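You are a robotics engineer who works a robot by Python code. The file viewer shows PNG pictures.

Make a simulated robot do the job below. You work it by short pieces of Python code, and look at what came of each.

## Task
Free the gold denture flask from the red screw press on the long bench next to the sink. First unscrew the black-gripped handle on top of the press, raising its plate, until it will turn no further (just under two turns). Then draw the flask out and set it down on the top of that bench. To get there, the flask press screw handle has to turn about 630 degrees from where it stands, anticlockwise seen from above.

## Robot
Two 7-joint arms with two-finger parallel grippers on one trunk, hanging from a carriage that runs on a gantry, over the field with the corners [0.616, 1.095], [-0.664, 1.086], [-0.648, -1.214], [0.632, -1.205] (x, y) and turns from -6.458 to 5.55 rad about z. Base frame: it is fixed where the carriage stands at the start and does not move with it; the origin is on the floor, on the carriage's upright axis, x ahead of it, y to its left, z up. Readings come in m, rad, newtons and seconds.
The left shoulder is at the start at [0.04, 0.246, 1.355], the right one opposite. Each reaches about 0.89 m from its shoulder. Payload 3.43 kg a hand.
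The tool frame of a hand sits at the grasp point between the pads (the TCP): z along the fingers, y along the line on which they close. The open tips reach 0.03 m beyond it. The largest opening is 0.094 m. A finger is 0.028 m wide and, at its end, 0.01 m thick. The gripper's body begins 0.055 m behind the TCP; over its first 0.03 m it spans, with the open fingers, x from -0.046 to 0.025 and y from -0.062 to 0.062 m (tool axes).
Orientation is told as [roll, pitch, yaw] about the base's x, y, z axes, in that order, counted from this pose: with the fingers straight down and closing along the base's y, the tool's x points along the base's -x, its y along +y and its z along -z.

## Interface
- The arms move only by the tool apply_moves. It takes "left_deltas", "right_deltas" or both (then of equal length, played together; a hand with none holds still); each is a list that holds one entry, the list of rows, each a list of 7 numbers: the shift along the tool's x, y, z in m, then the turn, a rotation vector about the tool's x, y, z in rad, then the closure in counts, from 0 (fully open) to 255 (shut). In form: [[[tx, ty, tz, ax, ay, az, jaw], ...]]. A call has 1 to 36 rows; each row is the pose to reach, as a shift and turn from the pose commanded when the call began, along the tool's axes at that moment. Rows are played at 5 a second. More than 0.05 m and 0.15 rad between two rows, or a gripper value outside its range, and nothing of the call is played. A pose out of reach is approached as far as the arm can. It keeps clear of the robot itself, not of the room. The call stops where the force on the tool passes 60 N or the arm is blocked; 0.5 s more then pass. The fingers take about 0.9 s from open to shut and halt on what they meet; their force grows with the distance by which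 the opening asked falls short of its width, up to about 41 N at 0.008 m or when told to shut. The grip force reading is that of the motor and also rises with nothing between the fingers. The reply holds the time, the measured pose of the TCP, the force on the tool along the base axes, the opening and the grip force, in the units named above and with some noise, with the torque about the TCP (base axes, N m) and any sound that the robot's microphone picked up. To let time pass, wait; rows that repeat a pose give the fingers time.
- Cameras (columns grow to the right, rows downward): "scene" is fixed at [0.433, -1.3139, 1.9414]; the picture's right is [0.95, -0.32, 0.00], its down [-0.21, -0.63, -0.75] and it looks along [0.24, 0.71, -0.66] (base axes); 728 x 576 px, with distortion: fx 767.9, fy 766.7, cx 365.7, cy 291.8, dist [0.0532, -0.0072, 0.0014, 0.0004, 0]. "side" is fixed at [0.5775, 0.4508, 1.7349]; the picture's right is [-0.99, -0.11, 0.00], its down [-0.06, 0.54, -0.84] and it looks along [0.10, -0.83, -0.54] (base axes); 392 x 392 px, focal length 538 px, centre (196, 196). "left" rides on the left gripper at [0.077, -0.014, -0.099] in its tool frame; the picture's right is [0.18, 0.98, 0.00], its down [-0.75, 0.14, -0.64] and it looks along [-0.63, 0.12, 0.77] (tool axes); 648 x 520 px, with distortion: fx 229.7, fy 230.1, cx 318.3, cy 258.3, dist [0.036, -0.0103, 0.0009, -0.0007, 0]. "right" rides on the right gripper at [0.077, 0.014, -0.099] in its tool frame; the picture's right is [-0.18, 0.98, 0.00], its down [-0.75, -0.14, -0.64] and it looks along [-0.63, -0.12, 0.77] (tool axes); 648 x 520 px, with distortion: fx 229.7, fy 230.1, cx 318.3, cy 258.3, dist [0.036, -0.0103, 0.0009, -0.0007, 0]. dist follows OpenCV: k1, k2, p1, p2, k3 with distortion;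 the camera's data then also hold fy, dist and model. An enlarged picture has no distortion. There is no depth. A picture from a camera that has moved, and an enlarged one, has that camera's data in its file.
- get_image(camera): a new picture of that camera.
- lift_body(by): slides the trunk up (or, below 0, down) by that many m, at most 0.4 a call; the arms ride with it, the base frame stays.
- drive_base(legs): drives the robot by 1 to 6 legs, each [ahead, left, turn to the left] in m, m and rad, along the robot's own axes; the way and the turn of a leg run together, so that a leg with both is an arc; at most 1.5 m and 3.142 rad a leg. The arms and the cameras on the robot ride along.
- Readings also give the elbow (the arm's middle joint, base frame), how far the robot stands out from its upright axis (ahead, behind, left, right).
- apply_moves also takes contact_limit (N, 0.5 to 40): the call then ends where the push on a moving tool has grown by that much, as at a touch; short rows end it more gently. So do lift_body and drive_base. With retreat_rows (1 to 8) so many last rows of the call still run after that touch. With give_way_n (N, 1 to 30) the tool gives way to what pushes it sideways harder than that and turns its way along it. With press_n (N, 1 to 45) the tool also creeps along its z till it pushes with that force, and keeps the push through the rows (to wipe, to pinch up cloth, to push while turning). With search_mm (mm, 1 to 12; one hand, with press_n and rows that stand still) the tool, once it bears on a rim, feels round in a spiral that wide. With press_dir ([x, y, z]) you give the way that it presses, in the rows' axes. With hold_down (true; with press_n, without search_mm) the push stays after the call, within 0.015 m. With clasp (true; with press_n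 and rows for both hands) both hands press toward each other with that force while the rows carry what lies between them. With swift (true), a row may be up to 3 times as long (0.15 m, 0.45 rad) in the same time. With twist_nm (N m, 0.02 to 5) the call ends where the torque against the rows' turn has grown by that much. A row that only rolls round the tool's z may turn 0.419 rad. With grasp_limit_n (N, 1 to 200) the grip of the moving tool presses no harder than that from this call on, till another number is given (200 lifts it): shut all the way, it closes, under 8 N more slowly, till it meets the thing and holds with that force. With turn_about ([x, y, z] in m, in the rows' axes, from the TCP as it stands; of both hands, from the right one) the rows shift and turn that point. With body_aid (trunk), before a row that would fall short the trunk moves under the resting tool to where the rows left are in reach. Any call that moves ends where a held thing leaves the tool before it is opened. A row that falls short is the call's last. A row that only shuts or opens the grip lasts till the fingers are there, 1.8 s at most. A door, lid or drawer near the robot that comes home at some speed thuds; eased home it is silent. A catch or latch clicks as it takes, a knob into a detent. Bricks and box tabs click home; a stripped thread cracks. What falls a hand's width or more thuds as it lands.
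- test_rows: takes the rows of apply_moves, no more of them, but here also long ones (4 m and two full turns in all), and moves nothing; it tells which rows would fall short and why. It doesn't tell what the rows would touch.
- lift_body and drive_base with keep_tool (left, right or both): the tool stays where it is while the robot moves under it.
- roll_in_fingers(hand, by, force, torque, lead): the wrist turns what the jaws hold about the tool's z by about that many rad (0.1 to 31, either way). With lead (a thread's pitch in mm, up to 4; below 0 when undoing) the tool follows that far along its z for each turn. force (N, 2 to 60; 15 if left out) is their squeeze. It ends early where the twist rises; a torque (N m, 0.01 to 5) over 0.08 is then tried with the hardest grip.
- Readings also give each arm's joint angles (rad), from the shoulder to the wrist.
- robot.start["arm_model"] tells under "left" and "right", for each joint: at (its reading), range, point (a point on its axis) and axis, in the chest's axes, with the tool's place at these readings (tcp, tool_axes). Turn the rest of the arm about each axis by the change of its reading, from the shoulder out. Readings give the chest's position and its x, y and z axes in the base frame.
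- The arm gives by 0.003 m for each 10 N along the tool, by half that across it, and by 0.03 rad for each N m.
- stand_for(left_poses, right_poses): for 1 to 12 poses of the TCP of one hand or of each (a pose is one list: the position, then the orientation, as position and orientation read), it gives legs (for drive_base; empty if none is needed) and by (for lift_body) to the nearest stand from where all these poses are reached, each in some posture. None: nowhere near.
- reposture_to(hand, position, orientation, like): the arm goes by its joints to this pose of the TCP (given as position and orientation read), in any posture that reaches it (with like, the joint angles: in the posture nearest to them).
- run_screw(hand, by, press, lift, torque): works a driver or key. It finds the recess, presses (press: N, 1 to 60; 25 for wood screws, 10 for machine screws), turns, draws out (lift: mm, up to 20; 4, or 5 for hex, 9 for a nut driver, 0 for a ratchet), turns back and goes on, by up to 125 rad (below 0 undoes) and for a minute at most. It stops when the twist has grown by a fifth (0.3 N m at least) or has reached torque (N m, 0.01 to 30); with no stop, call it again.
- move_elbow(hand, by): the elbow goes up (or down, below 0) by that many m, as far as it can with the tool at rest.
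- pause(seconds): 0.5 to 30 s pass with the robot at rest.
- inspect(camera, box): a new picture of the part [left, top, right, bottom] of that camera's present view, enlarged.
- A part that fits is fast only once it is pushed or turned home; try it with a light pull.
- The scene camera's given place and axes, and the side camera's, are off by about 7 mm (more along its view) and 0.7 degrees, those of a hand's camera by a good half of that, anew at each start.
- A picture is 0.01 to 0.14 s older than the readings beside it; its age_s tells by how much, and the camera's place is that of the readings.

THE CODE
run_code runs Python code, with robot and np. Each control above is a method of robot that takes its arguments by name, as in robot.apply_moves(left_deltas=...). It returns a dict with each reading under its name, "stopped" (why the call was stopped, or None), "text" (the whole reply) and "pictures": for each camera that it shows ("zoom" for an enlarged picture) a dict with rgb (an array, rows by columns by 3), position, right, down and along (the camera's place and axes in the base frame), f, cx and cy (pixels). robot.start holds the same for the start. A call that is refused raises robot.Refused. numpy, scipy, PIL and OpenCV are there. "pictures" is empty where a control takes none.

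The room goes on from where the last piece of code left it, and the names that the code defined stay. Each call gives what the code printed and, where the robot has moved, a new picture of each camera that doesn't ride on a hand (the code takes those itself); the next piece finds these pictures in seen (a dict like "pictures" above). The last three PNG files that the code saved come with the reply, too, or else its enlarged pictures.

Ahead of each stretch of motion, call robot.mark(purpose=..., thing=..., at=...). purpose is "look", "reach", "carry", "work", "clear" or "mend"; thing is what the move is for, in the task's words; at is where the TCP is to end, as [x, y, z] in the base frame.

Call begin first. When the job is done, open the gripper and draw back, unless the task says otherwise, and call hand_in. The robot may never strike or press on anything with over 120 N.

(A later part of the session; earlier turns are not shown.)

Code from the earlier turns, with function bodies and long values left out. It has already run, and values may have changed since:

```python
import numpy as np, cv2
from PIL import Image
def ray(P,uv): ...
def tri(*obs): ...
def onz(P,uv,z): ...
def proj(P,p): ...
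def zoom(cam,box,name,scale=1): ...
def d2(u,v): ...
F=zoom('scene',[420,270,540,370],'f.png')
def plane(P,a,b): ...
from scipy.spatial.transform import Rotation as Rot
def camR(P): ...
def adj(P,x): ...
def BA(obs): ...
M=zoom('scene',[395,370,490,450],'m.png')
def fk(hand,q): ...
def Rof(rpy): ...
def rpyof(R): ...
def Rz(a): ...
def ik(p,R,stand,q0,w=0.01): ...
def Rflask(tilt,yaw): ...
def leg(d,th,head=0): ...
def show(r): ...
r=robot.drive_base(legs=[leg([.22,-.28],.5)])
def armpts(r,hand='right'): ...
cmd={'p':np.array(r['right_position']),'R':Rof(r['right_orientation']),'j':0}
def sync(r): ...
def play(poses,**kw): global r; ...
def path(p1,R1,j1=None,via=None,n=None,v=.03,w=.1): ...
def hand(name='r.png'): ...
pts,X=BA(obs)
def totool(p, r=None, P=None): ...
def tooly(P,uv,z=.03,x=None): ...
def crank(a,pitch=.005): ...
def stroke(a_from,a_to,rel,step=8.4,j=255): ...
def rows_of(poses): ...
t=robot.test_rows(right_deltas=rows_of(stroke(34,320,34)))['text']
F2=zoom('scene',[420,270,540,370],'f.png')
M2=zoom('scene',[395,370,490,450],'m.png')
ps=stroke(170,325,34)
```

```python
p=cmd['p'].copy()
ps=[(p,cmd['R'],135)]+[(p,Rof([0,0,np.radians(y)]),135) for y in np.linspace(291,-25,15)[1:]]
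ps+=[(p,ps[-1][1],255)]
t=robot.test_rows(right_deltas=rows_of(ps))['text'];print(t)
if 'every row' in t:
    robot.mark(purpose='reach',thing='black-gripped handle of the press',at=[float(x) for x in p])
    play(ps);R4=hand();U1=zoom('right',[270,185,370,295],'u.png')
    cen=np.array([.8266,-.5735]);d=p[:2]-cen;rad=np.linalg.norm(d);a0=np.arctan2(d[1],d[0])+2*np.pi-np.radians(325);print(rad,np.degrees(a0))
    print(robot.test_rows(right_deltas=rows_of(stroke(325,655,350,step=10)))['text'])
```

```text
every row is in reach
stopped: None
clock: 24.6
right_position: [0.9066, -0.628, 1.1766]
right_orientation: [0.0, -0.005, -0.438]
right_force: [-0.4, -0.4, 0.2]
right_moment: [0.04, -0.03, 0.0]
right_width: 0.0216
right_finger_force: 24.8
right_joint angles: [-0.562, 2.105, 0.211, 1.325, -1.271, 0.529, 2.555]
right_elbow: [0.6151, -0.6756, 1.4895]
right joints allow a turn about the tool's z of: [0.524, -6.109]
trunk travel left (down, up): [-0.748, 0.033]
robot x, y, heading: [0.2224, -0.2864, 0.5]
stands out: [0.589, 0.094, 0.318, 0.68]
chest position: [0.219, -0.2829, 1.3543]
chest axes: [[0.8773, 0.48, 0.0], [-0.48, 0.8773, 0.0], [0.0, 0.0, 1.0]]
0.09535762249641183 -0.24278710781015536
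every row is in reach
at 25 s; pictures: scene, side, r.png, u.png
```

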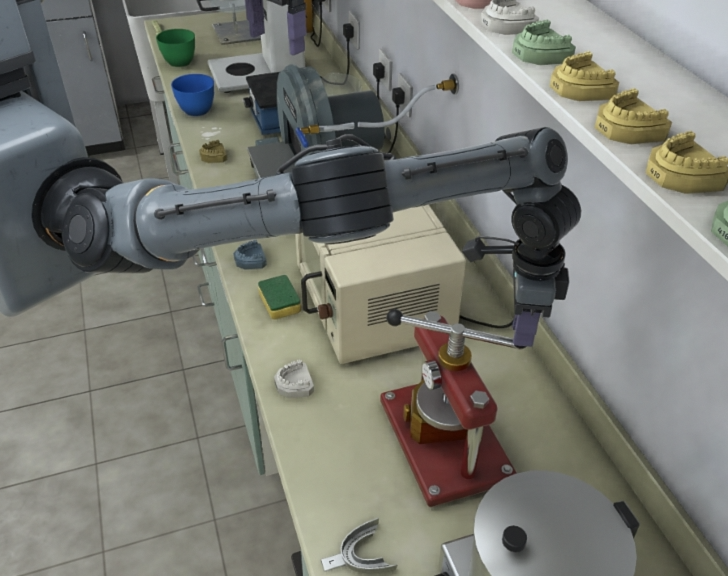

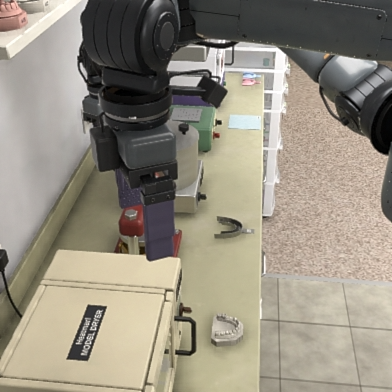

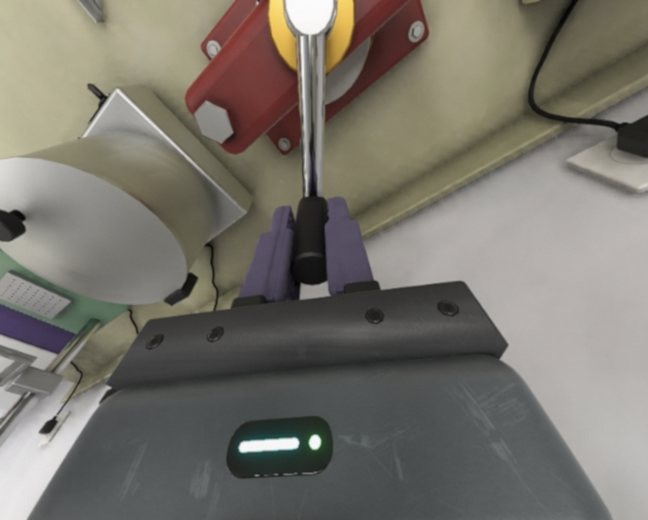

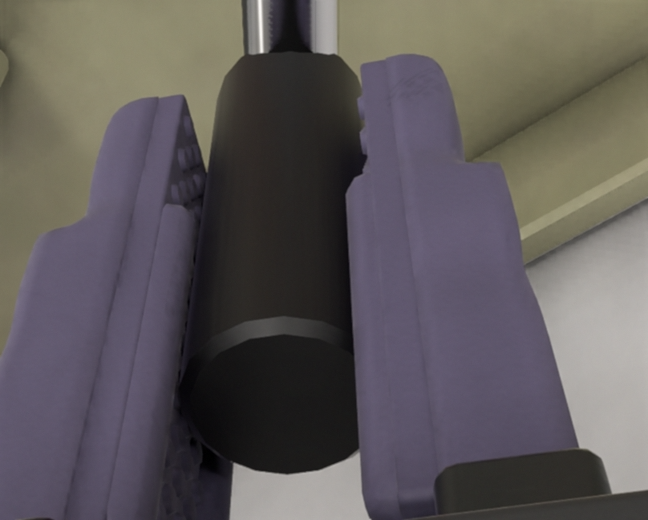

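```python
rad=.0948;cen=np.array([.827,-.5737])
ps=stroke(325,608,350)
robot.mark(purpose='work',thing='black-gripped handle of the press',at=[float(x) for x in ps[-1][0]])
play(ps);print(cmd['p'])
R4=hand();U1=zoom('right',[270,185,370,295],'u.png')
```

```text
stopped: None
clock: 31.8
right_position: [0.7909, -0.6626, 1.1763]
right_orientation: [-0.002, 0.005, -1.772]
right_force: [-2.8, 0.4, -0.4]
right_moment: [0.05, 0.0, 0.19]
right_width: 0.0216
right_finger_force: 24.2
right_joint angles: [-0.024, 2.344, -0.559, 1.862, -0.789, 0.588, -2.122]
right_elbow: [0.5222, -0.6864, 1.5812]
right joints allow a turn about the tool's z of: [5.236, -1.047]
trunk travel left (down, up): [-0.748, 0.033]
robot x, y, heading: [0.2224, -0.2864, 0.5]
stands out: [0.589, 0.094, 0.318, 0.659]
chest position: [0.2187, -0.2827, 1.355]
chest axes: [[0.8773, 0.48, -0.0002], [-0.48, 0.8773, 0.0003], [0.0004, -0.0002, 1.0]]
[ 0.7911 -0.6614  1.1763]
at 32 s; pictures: scene, side, r.png, u.png
```

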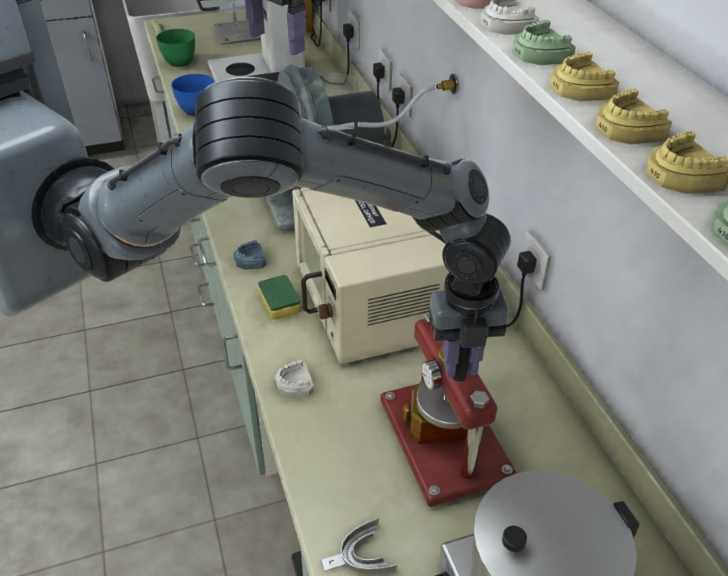

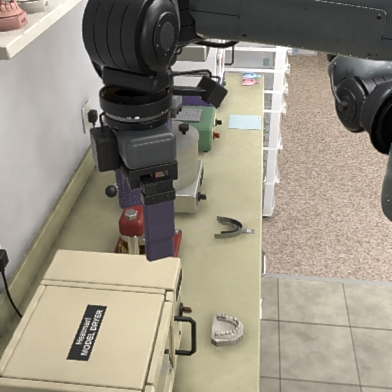

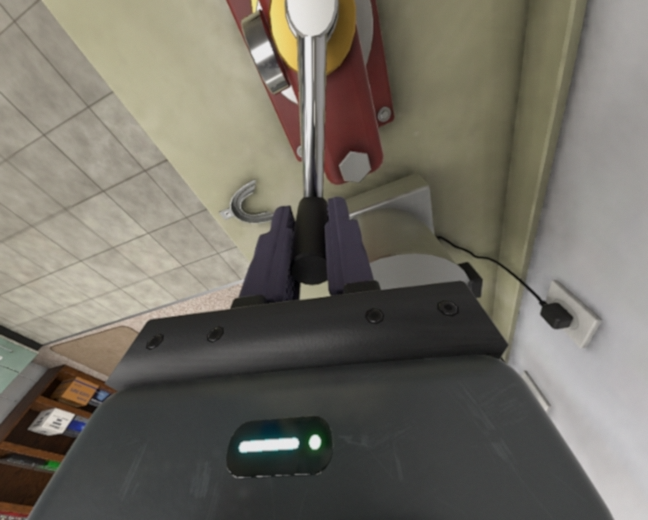

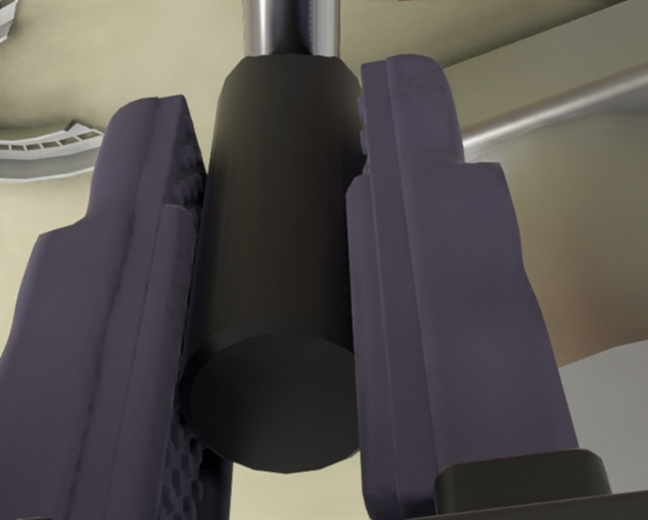

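```python
ps=stroke(608,652,350,step=2)
robot.mark(purpose='work',thing='black-gripped handle of the press',at=[float(x) for x in crank(np.radians(630),0)])
play(ps,contact_limit=10)
d=np.array(r['right_position'][:2])-cen;print(np.degrees(np.arctan2(d[1],d[0]))+720)
R4=hand();M3=zoom('scene',[395,370,490,450],'m.png')
```

```text
stopped: stopped in row 14 (right hand): the force on the tool changed by as much as was asked; the commanded pose now lies on the row's line, as far along as the tool got
clock: 35.1
right_position: [0.8275, -0.6706, 1.1769]
right_orientation: [0.002, 0.006, -1.356]
right_force: [-2.3, -0.3, 0.3]
right_moment: [-0.01, 0.05, 0.08]
right_width: 0.0217
right_finger_force: 24.0
right_joint angles: [-0.19, 2.377, -0.524, 1.726, -0.679, 0.675, -2.519]
right_elbow: [0.5534, -0.6618, 1.5828]
right joints allow a turn about the tool's z of: [5.76, -0.698]
trunk travel left (down, up): [-0.749, 0.032]
robot x, y, heading: [0.2225, -0.2865, 0.5]
stands out: [0.589, 0.094, 0.318, 0.683]
chest position: [0.219, -0.2829, 1.355]
chest axes: [[0.8772, 0.4801, -0.0002], [-0.4801, 0.8772, 0.0], [0.0002, 0.0, 1.0]]
stopped in row 14 (right hand): the force on the tool changed by as much as was asked; the commanded pose now lies on the row's line, as far along as the tool got
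630.2956412333222
at 35 s; pictures: scene, side, r.png, m.png
```

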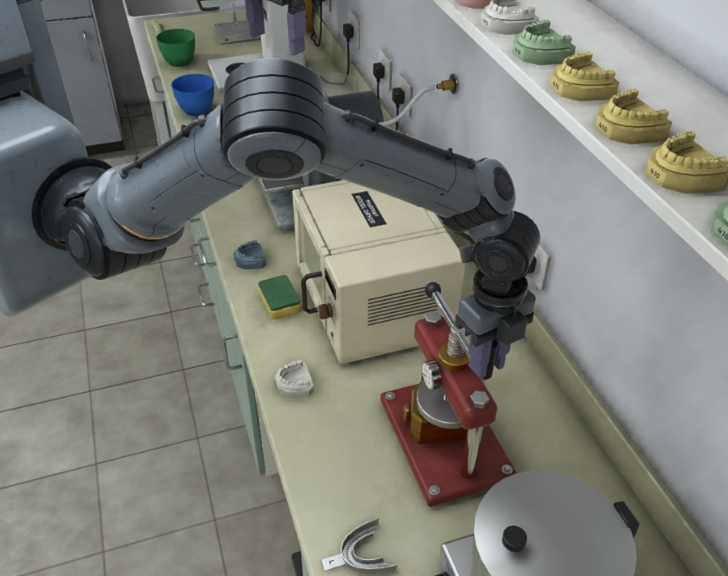

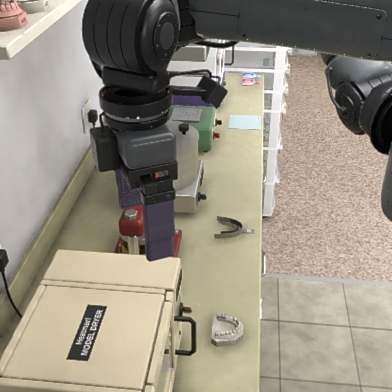

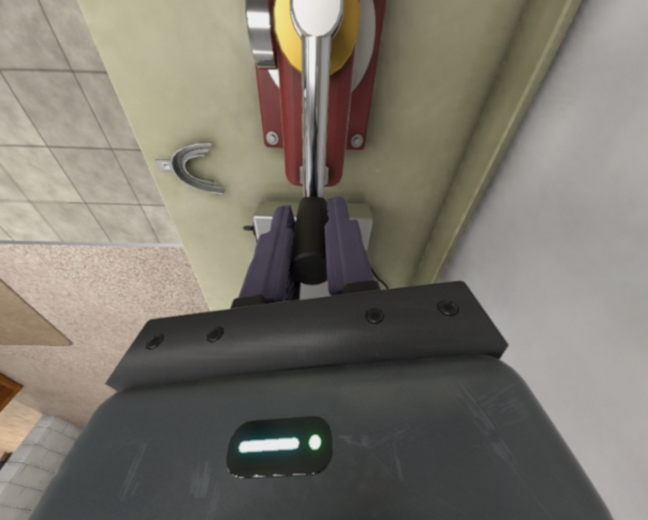

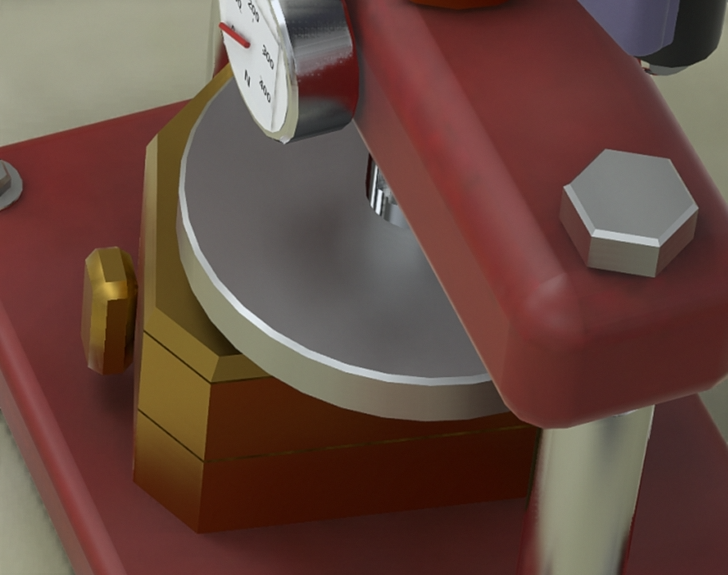

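```python
yawf=np.radians(-11.2);tilt=np.radians(10);Rf=Rflask(tilt,yawf)
u=np.array([np.cos(yawf),np.sin(yawf),0])
lug=np.array([.7665,-.537,.9125])
pg=lug+u*.003-Rf[:,2]*.03;ppre=pg-Rf[:,2]*.05;print(pg,ppre)
save=dict(cmd)
def chain(segs):
    keep=dict(cmd);out=[]
    for kw in segs:
        s=path(**kw);out+=s;cmd['p'],cmd['R'],cmd['j']=s[-1]
    cmd.update(keep);return out
pup=cmd['p']+[0,-.005,.06]
ps=chain([dict(p1=pup,R1=cmd['R'],n=3),dict(p1=ppre,R1=Rf,via=[[.66,-.63,1.27],[.62,-.52,1.05]],n=24),dict(p1=pg,R1=Rf,n=2),dict(p1=pg+[-.165,-.01,.004],R1=Rf,n=4),dict(p1=pg+[-.165,-.01,-.027],R1=Rf,n=2)])
print(robot.test_rows(right_deltas=rows_of(ps))['text'])
for stand in ([.219,-.283,1.355,.5],[.219,-.283,1.25,.5],[.1,-.283,1.25,.3],[.08,-.283,1.2,.1],[.05,-.25,1.2,0],[.04,-.28,1.25,.5]):
    print(stand);q2=np.array([0,.5,0,1.5,0.5,0,-2.])
    for p in (ppre,pg,pg+[-.165,-.01,-.027]):
        q2,e,P=ik(p,Rf,stand,q2,w=.004);print(q2.round(2),round(e,4),P[3].round(2),P[4].round(2))
```

```text
[ 0.7405 -0.5318  0.9177] [ 0.6922 -0.5223  0.9264]
right hand would fall short: row 14, 15, 16, 17, 18, 19, 20, 21, 22, 23, 24, 25, 26, 27, 28, 29, 30, 31, 32, 33, 34, 35 (row 14: joint 4 at its end (1 is at the shoulder); short by 0.021 m and 0.105 rad; another posture of the arm reaches the last pose; with body_aid the robot looks for a place from which the rows are in reach)
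[0.219, -0.283, 1.355, 0.5]
[-0.68  0.45 -0.32  1.98  1.14 -0.14 -2.74] 0.0002 [ 0.29 -0.68  1.1 ] [ 0.43 -0.48  0.96]
[-0.57  0.52 -0.31  1.88  1.1  -0.23 -2.66] 0.0 [ 0.33 -0.69  1.09] [ 0.48 -0.49  0.95]
[-0.9   0.29 -0.34  1.92  1.15  0.16 -2.65] 0.0001 [ 0.2  -0.67  1.13] [ 0.32 -0.49  0.95]
[0.219, -0.283, 1.25, 0.5]
[-0.78  0.49 -0.24  2.34  1.17 -0.28 -2.97] 0.0008 [ 0.28 -0.71  1.01] [ 0.43 -0.47  0.95]
[-0.67  0.61 -0.22  2.23  1.17 -0.4  -2.86] 0.0005 [ 0.33 -0.72  1.01] [ 0.48 -0.49  0.93]
[-1.06  0.42 -0.38  2.31  1.25  0.07 -2.84] 0.0005 [ 0.21 -0.72  1.07] [ 0.32 -0.49  0.94]
[0.1, -0.283, 1.25, 0.3]
[-0.06  0.8  -0.66  1.98  1.15 -0.65 -2.76] 0.0003 [ 0.29 -0.72  1.  ] [ 0.44 -0.49  0.93]
[ 0.03  0.79 -0.62  1.84  0.98 -0.66 -2.62] 0.0 [ 0.31 -0.71  1.  ] [ 0.49 -0.51  0.92]
[-0.49  0.67 -0.51  2.15  1.18 -0.35 -2.86] 0.0004 [ 0.17 -0.73  0.99] [ 0.32 -0.5   0.91]
[0.08, -0.283, 1.2, 0.1]
[ 0.39  0.76 -0.99  1.91  1.04 -0.82 -2.71] 0.0002 [ 0.28 -0.73  0.96] [ 0.44 -0.5   0.92]
[ 0.44  0.73 -0.93  1.75  0.84 -0.79 -2.55] 0.0 [ 0.3  -0.72  0.97] [ 0.49 -0.51  0.91]
[-0.04  0.78 -0.85  2.15  1.21 -0.58 -2.92] 0.0007 [ 0.18 -0.74  0.94] [ 0.32 -0.5   0.89]
[0.05, -0.25, 1.2, 0]
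[ 0.35  0.6  -0.74  1.77  0.69 -0.71 -2.67] 0.0001 [ 0.21 -0.67  0.93] [ 0.44 -0.5   0.93]
[ 0.44  0.54 -0.71  1.58  0.56 -0.64 -2.59] 0.0 [ 0.24 -0.65  0.94] [ 0.48 -0.51  0.92]
[ 0.22  0.86 -1.02  2.02  1.06 -0.67 -2.68] 0.0001 [ 0.16 -0.74  0.97] [ 0.32 -0.51  0.89]
[0.04, -0.28, 1.25, 0.5]
[-0.33  0.75 -0.21  1.96  0.97 -0.62 -2.67] 0.0001 [ 0.25 -0.7   1.  ] [ 0.44 -0.49  0.93]
[-0.23  0.75 -0.19  1.8   0.82 -0.61 -2.55] 0.0 [ 0.28 -0.69  1.  ] [ 0.48 -0.51  0.92]
[-0.65  0.66 -0.23  2.11  1.14 -0.4  -2.74] 0.0002 [ 0.17 -0.72  1.01] [ 0.32 -0.5   0.91]
at 35 s; pictures: scene, side
```

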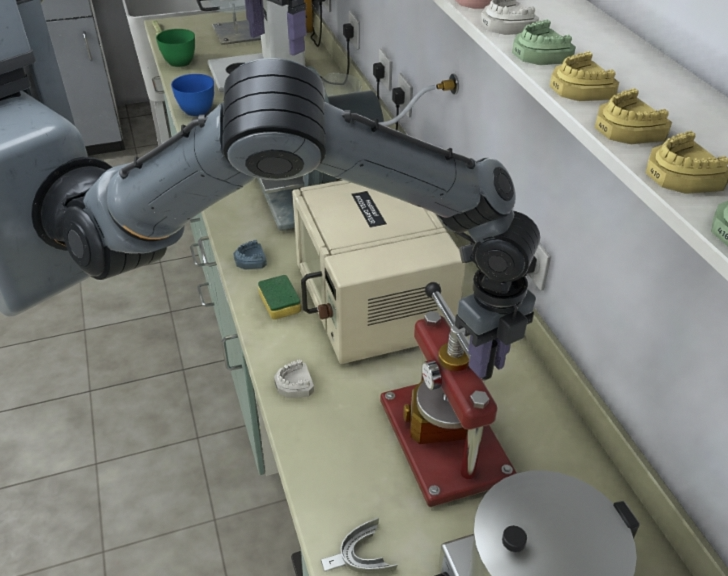

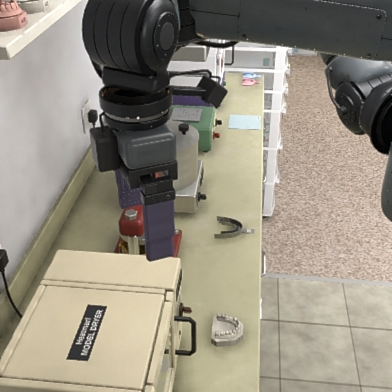

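```python
def trial(sh,vias=([0,.03,-.1],[-.05,0,.1])):
    sh=np.array(sh,float)
    ps=chain([dict(p1=pup,R1=cmd['R'],n=2),dict(p1=ppre-sh,R1=Rf,via=[pup+vias[0],ppre-sh+vias[1]],n=24),dict(p1=pg-sh,R1=Rf,n=2),dict(p1=pg-sh+[-.165,-.01,.004],R1=Rf,n=4),dict(p1=pg-sh+[-.165,-.01,-.027],R1=Rf,n=2),dict(p1=pg-sh+[-.22,0,0],R1=Rf,n=2)])
    print(sh,robot.test_rows(right_deltas=rows_of(ps))['text']);return ps
for sh in ([-.16,0,0],[-.16,.08,0],[-.2,.05,0],[-.16,-.08,0]):
    ps=trial(sh)
    q=np.array(r['right_joint angles'])
    for i,(p,R,j) in enumerate(ps):
        q,e,P=ik(p,R,[.219,-.283,1.355,.5],q)
        if i%5==0 : print('  ',i,q.round(2),round(e,3),(P[3]+sh).round(2))
```

```text
[-0.16  0.    0.  ] every row is in reach
   0 [-0.09  2.31 -0.44  1.68 -0.93  0.68 -2.66] 0.0 [ 0.38 -0.69  1.57]
   5 [ 0.2   2.15 -0.49  1.74 -1.02  0.54 -2.53] 0.0 [ 0.35 -0.74  1.53]
   10 [ 0.62  2.08 -1.01  2.03 -0.56  0.14 -2.07] 0.0 [ 0.3  -0.78  1.48]
   15 [ 0.66  1.87 -1.51  2.17  0.23 -0.49 -1.94] 0.0 [ 0.34 -0.79  1.41]
   20 [ 0.47  1.33 -1.63  1.91  1.18 -0.82 -2.18] 0.0 [ 0.41 -0.74  1.26]
   25 [-0.16  0.83 -0.67  1.65  1.18 -0.56 -2.4 ] 0.0 [ 0.31 -0.69  1.11]
   30 [-0.5   0.66 -0.41  1.83  1.17 -0.33 -2.57] 0.0 [ 0.21 -0.7   1.1 ]
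   35 [-0.71  0.45 -0.32  1.96  1.14 -0.11 -2.7 ] 0.0 [ 0.12 -0.69  1.1 ]
[-0.16  0.08  0.  ] every row is in reach
   0 [-0.09  2.31 -0.44  1.68 -0.93  0.68 -2.66] 0.0 [ 0.38 -0.61  1.57]
   5 [ 0.2   2.15 -0.5   1.74 -1.02  0.54 -2.54] 0.0 [ 0.35 -0.66  1.53]
   10 [ 0.64  2.1  -1.06  2.   -0.55  0.18 -2.11] 0.0 [ 0.29 -0.71  1.48]
   15 [ 0.75  1.94 -1.64  2.1   0.26 -0.34 -1.95] 0.0 [ 0.31 -0.72  1.42]
   20 [ 0.64  1.47 -1.89  1.86  1.11 -0.72 -1.95] 0.0 [ 0.4  -0.68  1.3 ]
   25 [ 0.05  1.15 -1.17  1.59  1.28 -0.73 -2.  ] 0.0 [ 0.37 -0.65  1.19]
   30 [-0.59  0.92 -0.47  1.77  1.24 -0.41 -2.27] 0.0 [ 0.25 -0.68  1.16]
   35 [-0.85  0.61 -0.23  1.92  1.14 -0.14 -2.46] 0.0 [ 0.14 -0.66  1.15]
[-0.2   0.05  0.  ] every row is in reach
   0 [-0.09  2.31 -0.44  1.68 -0.93  0.68 -2.66] 0.0 [ 0.34 -0.64  1.57]
   5 [ 0.19  2.15 -0.49  1.74 -1.02  0.54 -2.53] 0.0 [ 0.31 -0.69  1.53]
   10 [ 0.61  2.07 -1.01  1.98 -0.56  0.17 -2.1 ] 0.0 [ 0.26 -0.73  1.48]
   15 [ 0.68  1.87 -1.5   2.06  0.19 -0.38 -1.9 ] 0.0 [ 0.29 -0.74  1.41]
   20 [ 0.56  1.42 -1.67  1.8   0.96 -0.75 -1.92] 0.0 [ 0.37 -0.7   1.28]
   25 [ 0.37  1.13 -1.47  1.5   1.21 -0.84 -1.91] 0.0 [ 0.37 -0.65  1.19]
   30 [-0.24  1.04 -0.87  1.69  1.34 -0.6  -2.21] 0.0 [ 0.28 -0.69  1.16]
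   35 [-0.7   0.63 -0.29  1.88  1.14 -0.22 -2.52] 0.0 [ 0.13 -0.67  1.12]
[-0.16 -0.08  0.  ] every row is in reach
   0 [-0.09  2.31 -0.44  1.68 -0.93  0.68 -2.66] 0.0 [ 0.38 -0.77  1.57]
   5 [ 0.19  2.15 -0.49  1.75 -1.02  0.53 -2.52] 0.0 [ 0.35 -0.82  1.53]
   10 [ 0.59  2.06 -0.96  2.06 -0.59  0.1  -2.03] 0.0 [ 0.31 -0.86  1.48]
   15 [ 0.58  1.77 -1.35  2.22  0.16 -0.64 -1.92] 0.0 [ 0.36 -0.86  1.39]
   20 [ 0.31  1.13 -1.33  1.91  1.24 -0.87 -2.47] 0.0 [ 0.4  -0.79  1.19]
   25 [-0.09  0.55 -0.57  1.63  1.15 -0.46 -2.67] 0.0 [ 0.29 -0.7   1.06]
   30 [-0.35  0.47 -0.48  1.81  1.2  -0.29 -2.78] 0.0 [ 0.21 -0.72  1.06]
   35 [-0.55  0.31 -0.45  1.93  1.2  -0.09 -2.89] 0.0 [ 0.13 -0.71  1.06]
at 35 s; pictures: scene, side
```

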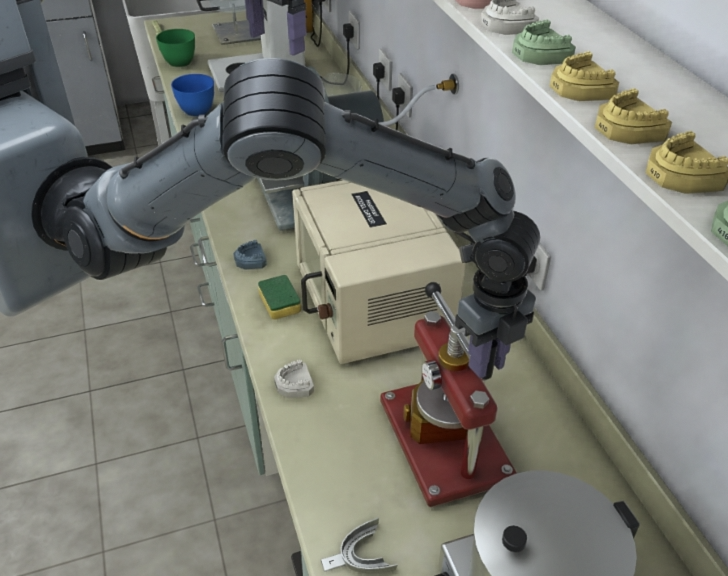

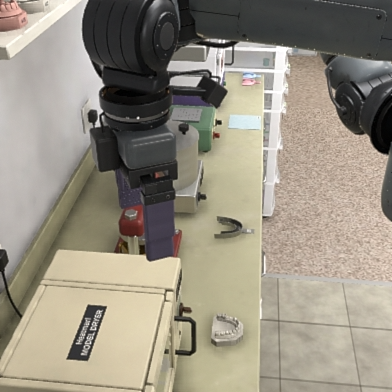

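```python
pup=cmd['p']+[0,-.002,.062]
robot.mark(purpose='clear',thing='black-gripped handle of the press',at=[float(x) for x in pup])
p=cmd['p'].copy();Rr=cmd['R']
play([(p,Rr,135)]+[(p+(pup-p)*s,Rr,135) for s in (.25,.7,1)])
if not r['stopped'] and r['right_position'][2]>1.232:
    robot.mark(purpose='reach',thing='gold denture flask',at=[float(x) for x in pup+[-.17,.04,0]])
    r=robot.drive_base(legs=[leg([-.17,.04],0,.5)]);show(r);sync(r)
    R5=hand()
    ps=chain([dict(p1=ppre,R1=Rf,via=[cmd['p']+[0,.03,-.1],ppre+[-.05,0,.1]],n=24),dict(p1=pg,R1=Rf,n=2),dict(p1=pg+[-.165,-.01,.004],R1=Rf,n=4),dict(p1=pg+[-.165,-.01,-.027],R1=Rf,n=2),dict(p1=pg+[-.22,0,0],R1=Rf,n=2)])
    print(robot.test_rows(right_deltas=rows_of(ps))['text'])
    A2=zoom('scene',[350,260,570,520],'a.png')
```

```text
stopped: None
clock: 36.8
right_position: [0.8297, -0.6726, 1.2378]
right_orientation: [0.0, 0.004, -1.365]
right_force: [0.7, 0.3, -0.4]
right_moment: [0.0, -0.01, 0.02]
right_width: 0.0445
right_finger_force: 0.1
right_joint angles: [-0.113, 2.436, -0.497, 1.682, -0.803, 0.789, -2.588]
right_elbow: [0.533, -0.6545, 1.5988]
right joints allow a turn about the tool's z of: [5.76, -0.524]
trunk travel left (down, up): [-0.749, 0.032]
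robot x, y, heading: [0.2224, -0.2865, 0.5]
stands out: [0.589, 0.094, 0.318, 0.685]
chest position: [0.219, -0.2829, 1.355]
chest axes: [[0.8773, 0.4799, 0.0], [-0.4799, 0.8773, 0.0], [0.0, 0.0, 1.0]]
stopped: None
clock: 38.4
right_position: [0.6591, -0.6286, 1.2371]
right_orientation: [0.0, 0.004, -1.365]
right_force: [-0.7, 1.1, 0.1]
right_moment: [0.0, -0.02, -0.02]
right_width: 0.0445
right_finger_force: 0.1
right_joint angles: [-0.115, 2.436, -0.499, 1.682, -0.803, 0.789, -2.587]
right_elbow: [0.3639, -0.6146, 1.6004]
trunk travel left (down, up): [-0.749, 0.032]
robot x, y, heading: [0.0471, -0.2448, 0.5]
stands out: [0.589, 0.094, 0.318, 0.685]
chest position: [0.0494, -0.2408, 1.3556]
chest axes: [[0.8773, 0.48, 0.0], [-0.48, 0.8773, 0.0], [0.0, 0.0, 1.0]]
every row is in reach
at 38 s; pictures: scene, side, r.png, a.png
```

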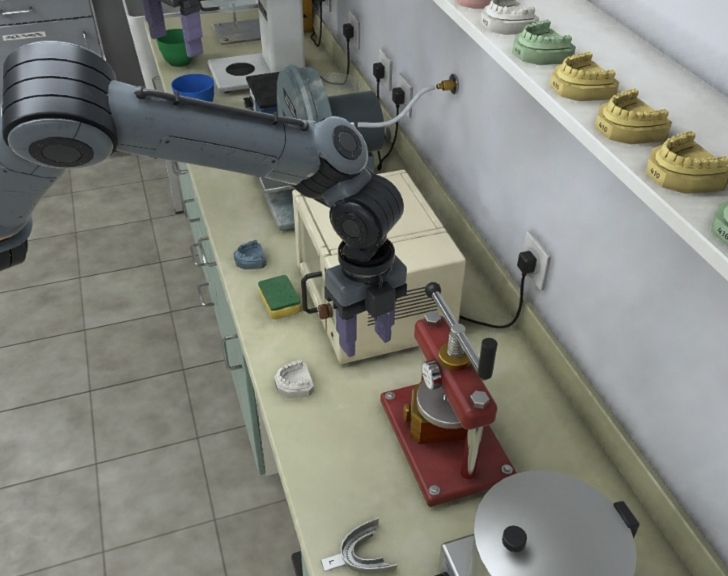

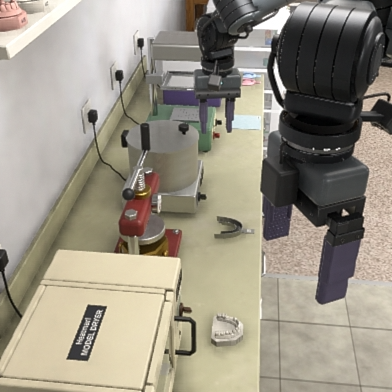

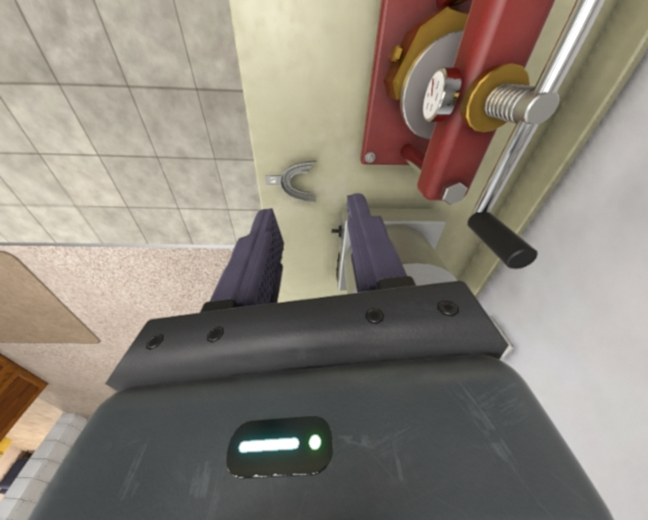

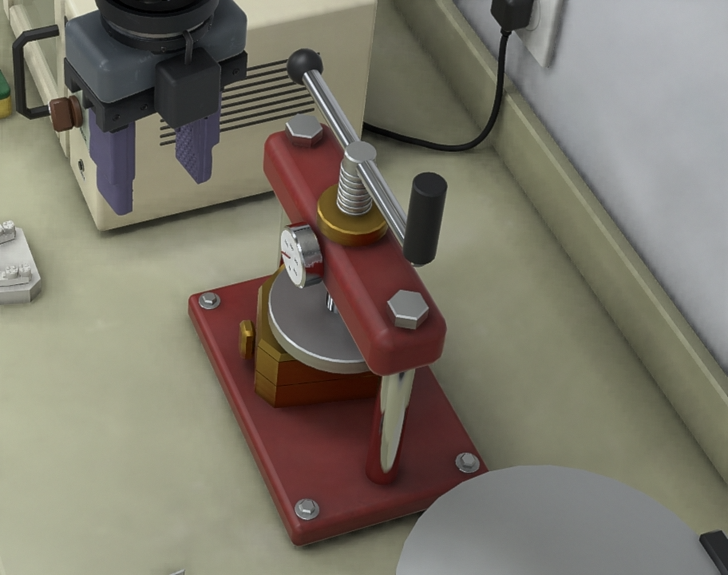

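```python
ps=path(ppre,Rf,j1=160,via=[cmd['p']+[0,.03,-.1],ppre+[-.05,0,.1]],n=24)
robot.mark(purpose='reach',thing='gold denture flask',at=[float(x) for x in ppre])
play(ps);R6=hand();print(cmd['p'],rpyof(cmd['R']))
Z1=zoom('right',[235,100,385,220],'z1.png')
Z2=zoom('scene',[340,350,490,470],'z2.png')
```

```text
stopped: None
clock: 44.3
right_position: [0.6922, -0.5215, 0.9272]
right_orientation: [-0.015, 1.396, 2.933]
right_force: [0.2, -0.4, 0.0]
right_moment: [-0.03, -0.01, -0.02]
right_width: 0.0354
right_finger_force: 0.1
right_joint angles: [0.456, 1.117, -1.662, 1.559, 1.384, -0.894, -1.983]
right_elbow: [0.4074, -0.6558, 1.1978]
right joints allow a turn about the tool's z of: [5.236, -1.047]
trunk travel left (down, up): [-0.749, 0.032]
robot x, y, heading: [0.0466, -0.2447, 0.5]
stands out: [0.589, 0.094, 0.318, 0.606]
chest position: [0.0489, -0.2407, 1.3561]
chest axes: [[0.8773, 0.48, 0.0], [-0.48, 0.8773, -0.0001], [0.0, 0.0, 1.0]]
[ 0.6922 -0.5223  0.9264] [-0.      1.3963  2.9461]
at 44 s; pictures: scene, side, r.png, z1.png, z2.png
```

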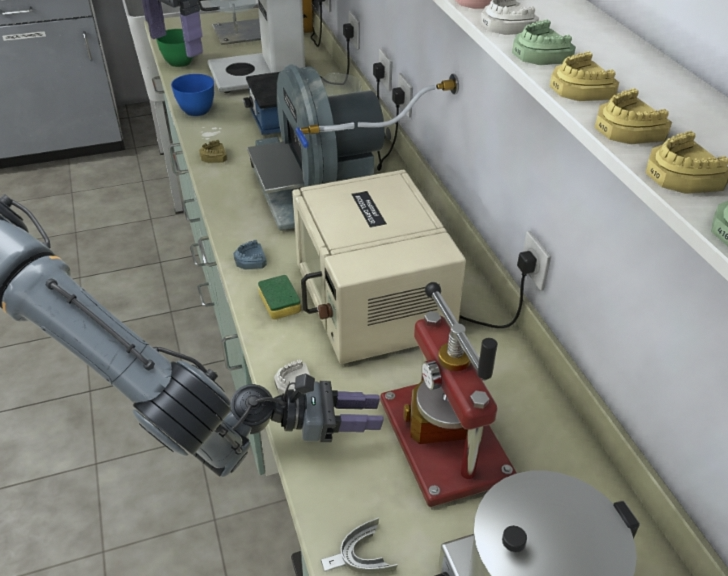

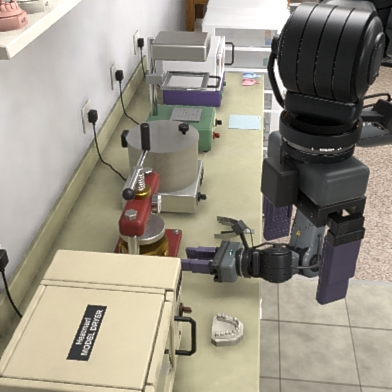

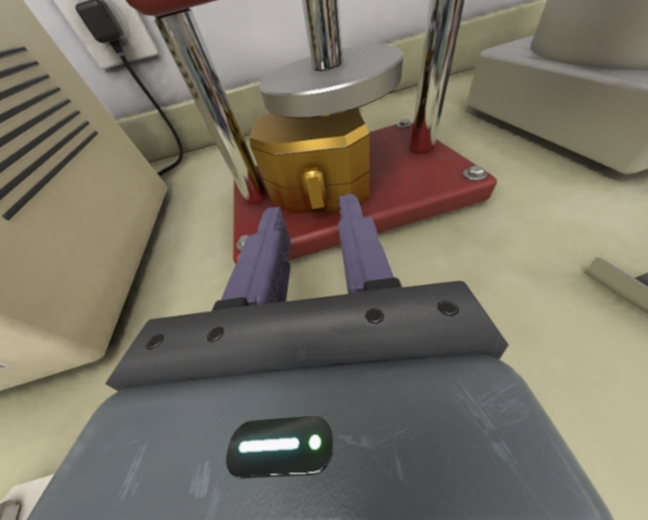

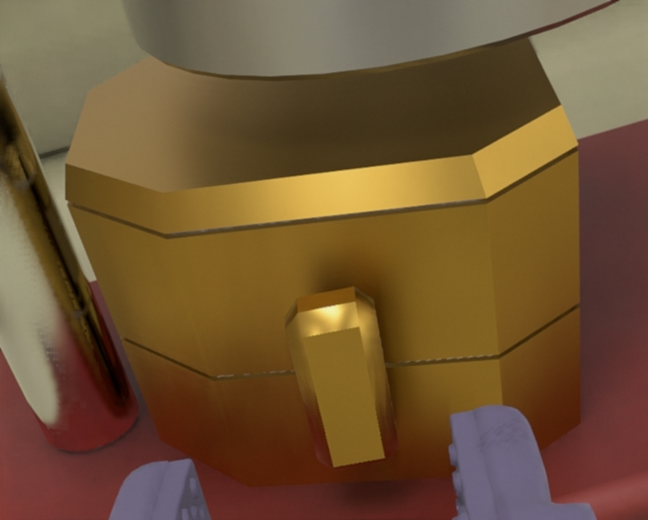

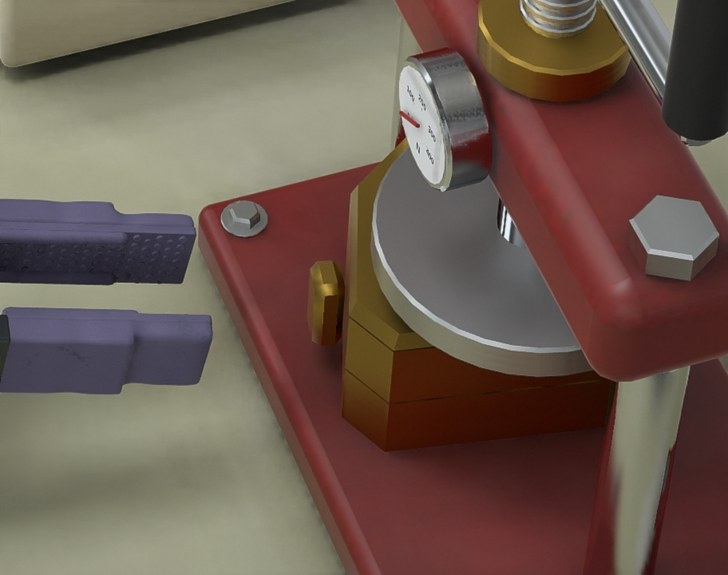

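```python
Z1a=adj(Z1,X['right']);Z2a=adj(Z2,X['scene'])
Rt,tt=totool(None,P=Z1);print(tt)
def T2(a,b):
    p,e=tri((Z1a,a),(Z2a,b));return p,e
ft=[T2((190,461),(195,230)),T2((452,414),(207,315))]
for p,e in ft: print('tip',p,Rt.T@(p-tt),e)
off=(cmd['p']+cmd['R']@np.array([.014,0,.03]))-(ft[0][0]+ft[1][0])/2;print('off',off)
FP={}
for n,a,b in [('lugtop',(326,297),(325,268)),('c2top',(487,200),(349,317)),('c2seam',(500,356),(346,371)),('c1top',(578,149),(394,350)),('c1seam',(579,305),(390,402))]:
    p,e=T2(a,b);FP[n]=p;print(n,p,p+off,cmd['R'].T@(p+off-cmd['p']),e)
zt=FP['c2top'][2]
print('outline',[onz(Z1a,a,zt) for a in [(578,149),(487,200),(168,237),(67,203)]])
zl=FP['lugtop'][2]
print('lug top face',[onz(Z1a,a,zl) for a in [(298,295),(354,287),(355,300),(297,309)]])
print('lug outer top',[onz(Z1a,a,zl-.003) for a in [(301,336),(359,327),(286,322),(375,307)]])
print('lug outer bottom',[onz(Z1a,a,zl-.031) for a in [(333,467),(384,459)]])
print('post',onz(Z1a,(92,418),zt-.0555),onz(Z1a,(139,407),zt-.0555))
print(armpts(r)[1][3:])
Z3=zoom('side',[170,200,340,310],'z3.png',2)
```

```text
[ 0.6911 -0.5213  0.9287]
tip [ 0.7248 -0.5099  0.9391] [ 0.0156 -0.0177  0.0285] [0.0006, 0.0006]
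tip [ 0.7169 -0.5468  0.9392] [0.0156 0.02   0.0279] [0.0003, 0.0003]
off [ 0.0027 -0.0001 -0.0042]
lugtop [ 0.764  -0.5378  0.9359] [ 0.7667 -0.5379  0.9317] [0.0185 0.0009 0.0741] [0.0005, 0.0005]
c2top [ 0.7618 -0.567   0.9447] [ 0.7645 -0.5671  0.9405] [0.0277 0.03   0.076 ] [0.0003, 0.0003]
c2seam [ 0.762  -0.5674  0.9157] [ 0.7647 -0.5675  0.9115] [-0.0008  0.0303  0.0813] [0.0004, 0.0004]
c1top [ 0.7711 -0.5857  0.9447] [ 0.7738 -0.5858  0.9405] [0.03   0.0465 0.0886] [0.0002, 0.0002]
c1seam [ 0.7712 -0.5858  0.9161] [ 0.7739 -0.5859  0.9119] [0.0018 0.0466 0.0936] [0.0002, 0.0002]
outline [array([ 0.7708, -0.5857,  0.9447]), array([ 0.7623, -0.5669,  0.9447]), array([ 0.7816, -0.5153,  0.9447]), array([ 0.8079, -0.4981,  0.9447])]
lug top face [array([ 0.7664, -0.5338,  0.9359]), array([ 0.7638, -0.5432,  0.9359]), array([ 0.7595, -0.5423,  0.9359]), array([ 0.762 , -0.5328,  0.9359])]
lug outer top [array([ 0.7586, -0.5321,  0.9329]), array([ 0.7562, -0.5417,  0.9329]), array([ 0.7644, -0.5306,  0.9329]), array([ 0.7609, -0.5457,  0.9329])]
lug outer bottom [array([ 0.759 , -0.5322,  0.9049]), array([ 0.757 , -0.5418,  0.9049])]
post [ 0.8255 -0.4826  0.8892] [ 0.8243 -0.4944  0.8892]
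[[ 0.4077 -0.6566  1.1965]
 [ 0.4467 -0.53    0.9444]
 [ 0.509  -0.4853  0.9601]
 [ 0.5622 -0.4957  0.9506]]
at 44 s; pictures: z3.png
```

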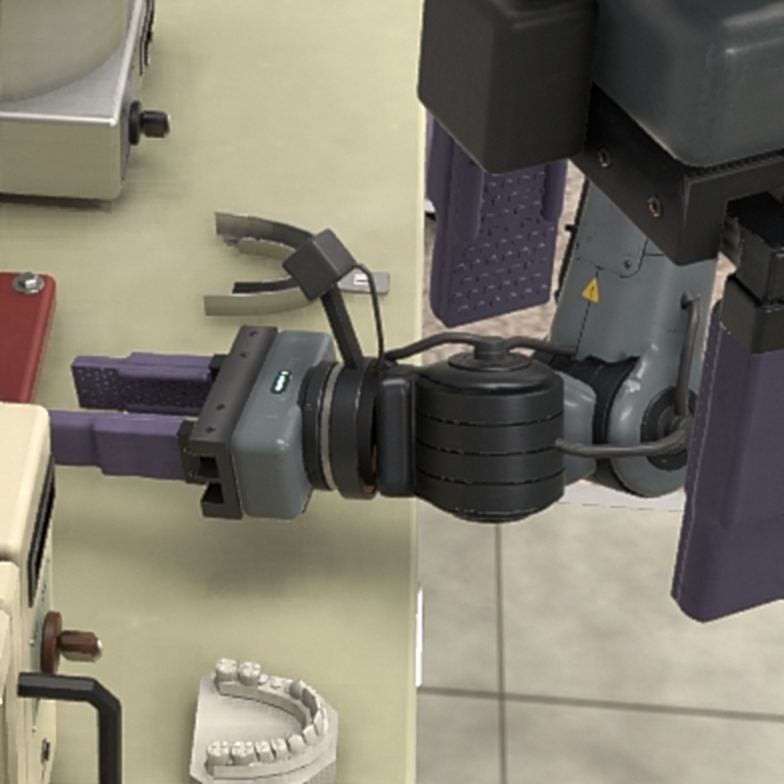

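```python
v=np.array([-u[1],u[0],0])
corner=cmd['p']+cmd['R']@np.array([.014,0,.03])
Rg=Rflask(np.radians(7),np.radians(-11.6))
pg=corner+u*.0483-v*.0013+[0,0,-.0065]-Rg@np.array([.014,0,.03]);print(pg)
ps=chain([dict(p1=pg,R1=Rg,j1=182,n=5),dict(p1=pg+[-.17,-.015,.004],R1=Rg,n=5),dict(p1=pg+[-.17,-.015,-.03],R1=Rg,n=2)])
t=robot.test_rows(right_deltas=rows_of(ps))['text'];print(t)
if 'every row' in t:
    robot.mark(purpose='reach',thing='gold denture flask',at=[float(x) for x in pg])
    play(ps[:5],contact_limit=4)
    Z4=zoom('right',[225,140,405,284],'z1.png')
    Z5=zoom('scene',[370,370,465,450],'z2.png')
```

```text
[ 0.7398 -0.5328  0.9182]
every row is in reach
stopped: stopped in row 5 (right hand): the force on the tool changed by as much as was asked; the commanded pose now lies on the row's line, as far along as the tool got
clock: 47.1
right_position: [0.7399, -0.5328, 0.9185]
right_orientation: [-0.025, 1.449, 2.912]
right_force: [-0.5, -0.9, 0.9]
right_moment: [0.05, -0.04, -0.01]
right_width: 0.0268
right_finger_force: 0.1
right_joint angles: [0.48, 1.068, -1.614, 1.368, 1.229, -0.855, -1.826]
right_elbow: [0.418, -0.6418, 1.1858]
right joints allow a turn about the tool's z of: [6.283, -1.571]
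trunk travel left (down, up): [-0.749, 0.032]
robot x, y, heading: [0.0466, -0.2447, 0.5]
stands out: [0.589, 0.094, 0.318, 0.626]
chest position: [0.0489, -0.2407, 1.3561]
chest axes: [[0.8773, 0.48, 0.0], [-0.48, 0.8773, 0.0], [0.0, 0.0, 1.0]]
stopped in row 5 (right hand): the force on the tool changed by as much as was asked; the commanded pose now lies on the row's line, as far along as the tool got
at 47 s; pictures: scene, side, z1.png, z2.png
```

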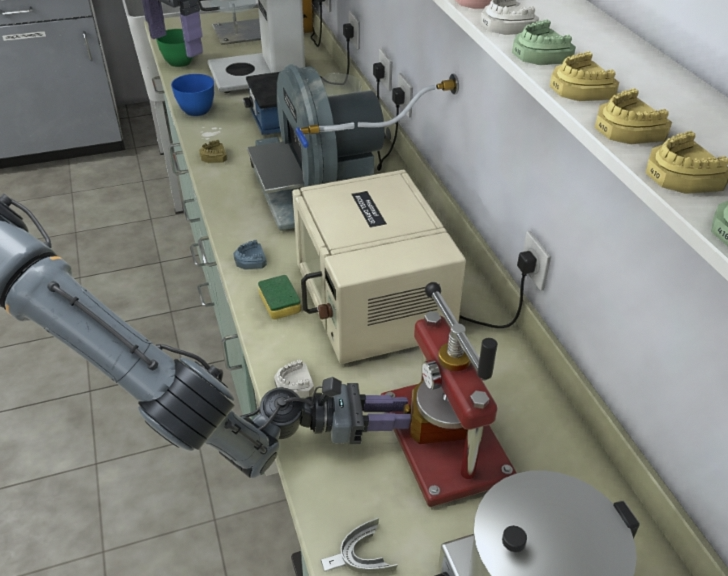

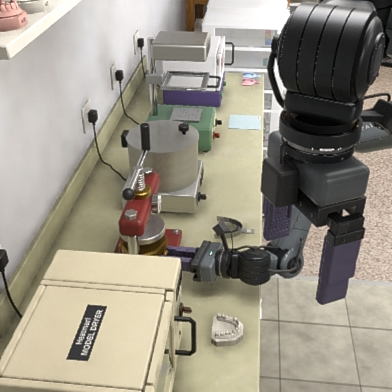

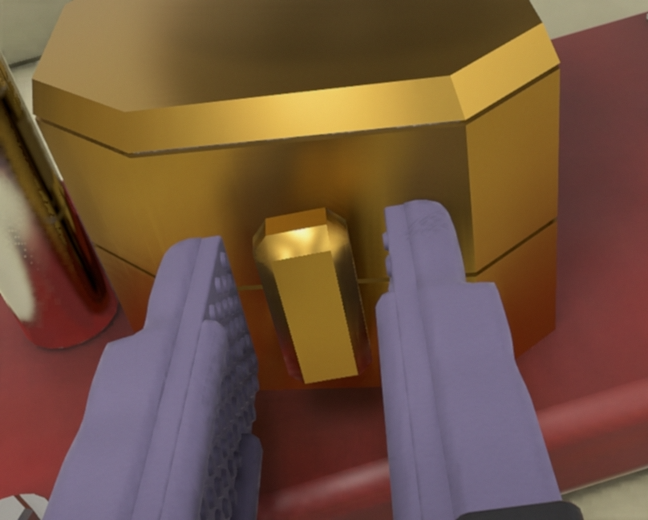

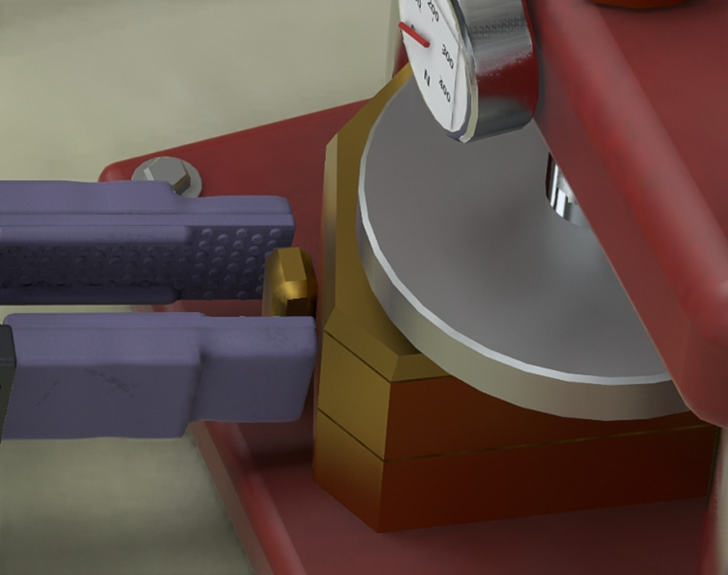

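```python
cmd['p']=pg.copy();cmd['R']=Rg
robot.mark(purpose='reach',thing='gold denture flask',at=[float(x) for x in pg])
play([(pg,Rg,255)],grasp_limit_n=200)
if r['right_width']>.008:
    robot.mark(purpose='carry',thing='gold denture flask',at=[float(x) for x in pg+[0,0,.006]])
    play([(pg+[0,0,z],Rg,255) for z in (.002,.004,.006)])
Z6=zoom('right',[225,140,405,284],'z1.png')
Z7=zoom('scene',[370,370,465,450],'z2.png');R7=hand()
```

```text
stopped: None
clock: 48.4
right_position: [0.7398, -0.5327, 0.9186]
right_orientation: [0.0, 1.449, 2.94]
right_force: [2.3, -0.2, 0.5]
right_mean force: [0.05, 0.15, -0.12]
right_moment: [-0.05, 0.01, 0.14]
right_width: 0.016
right_finger_force: 40.6
right_joint angles: [0.48, 1.07, -1.616, 1.37, 1.229, -0.852, -1.827]
right_elbow: [0.4143, -0.6473, 1.1883]
right joints allow a turn about the tool's z of: [6.283, -1.222]
trunk travel left (down, up): [-0.749, 0.032]
robot x, y, heading: [0.0466, -0.2447, 0.5]
stands out: [0.589, 0.094, 0.318, 0.622]
chest position: [0.0491, -0.2407, 1.3561]
chest axes: [[0.8773, 0.48, 0.0002], [-0.48, 0.8773, -0.0001], [-0.0002, 0.0, 1.0]]
stopped: None
clock: 49.3
right_position: [0.737, -0.5323, 0.9225]
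right_orientation: [-0.008, 1.428, 2.931]
right_force: [0.1, 0.2, -9.1]
right_moment: [0.06, 0.58, 0.06]
right_width: 0.016
right_finger_force: 40.5
right_joint angles: [0.483, 1.093, -1.611, 1.41, 1.211, -0.864, -1.831]
right_elbow: [0.412, -0.6509, 1.1954]
right joints allow a turn about the tool's z of: [6.283, -1.222]
trunk travel left (down, up): [-0.749, 0.032]
robot x, y, heading: [0.0466, -0.2447, 0.5]
stands out: [0.588, 0.094, 0.318, 0.62]
chest position: [0.0489, -0.2413, 1.3558]
chest axes: [[0.8773, 0.4799, -0.0004], [-0.4799, 0.8773, 0.0005], [0.0006, -0.0003, 1.0]]
at 49 s; pictures: scene, side, z1.png, z2.png, r.png
```

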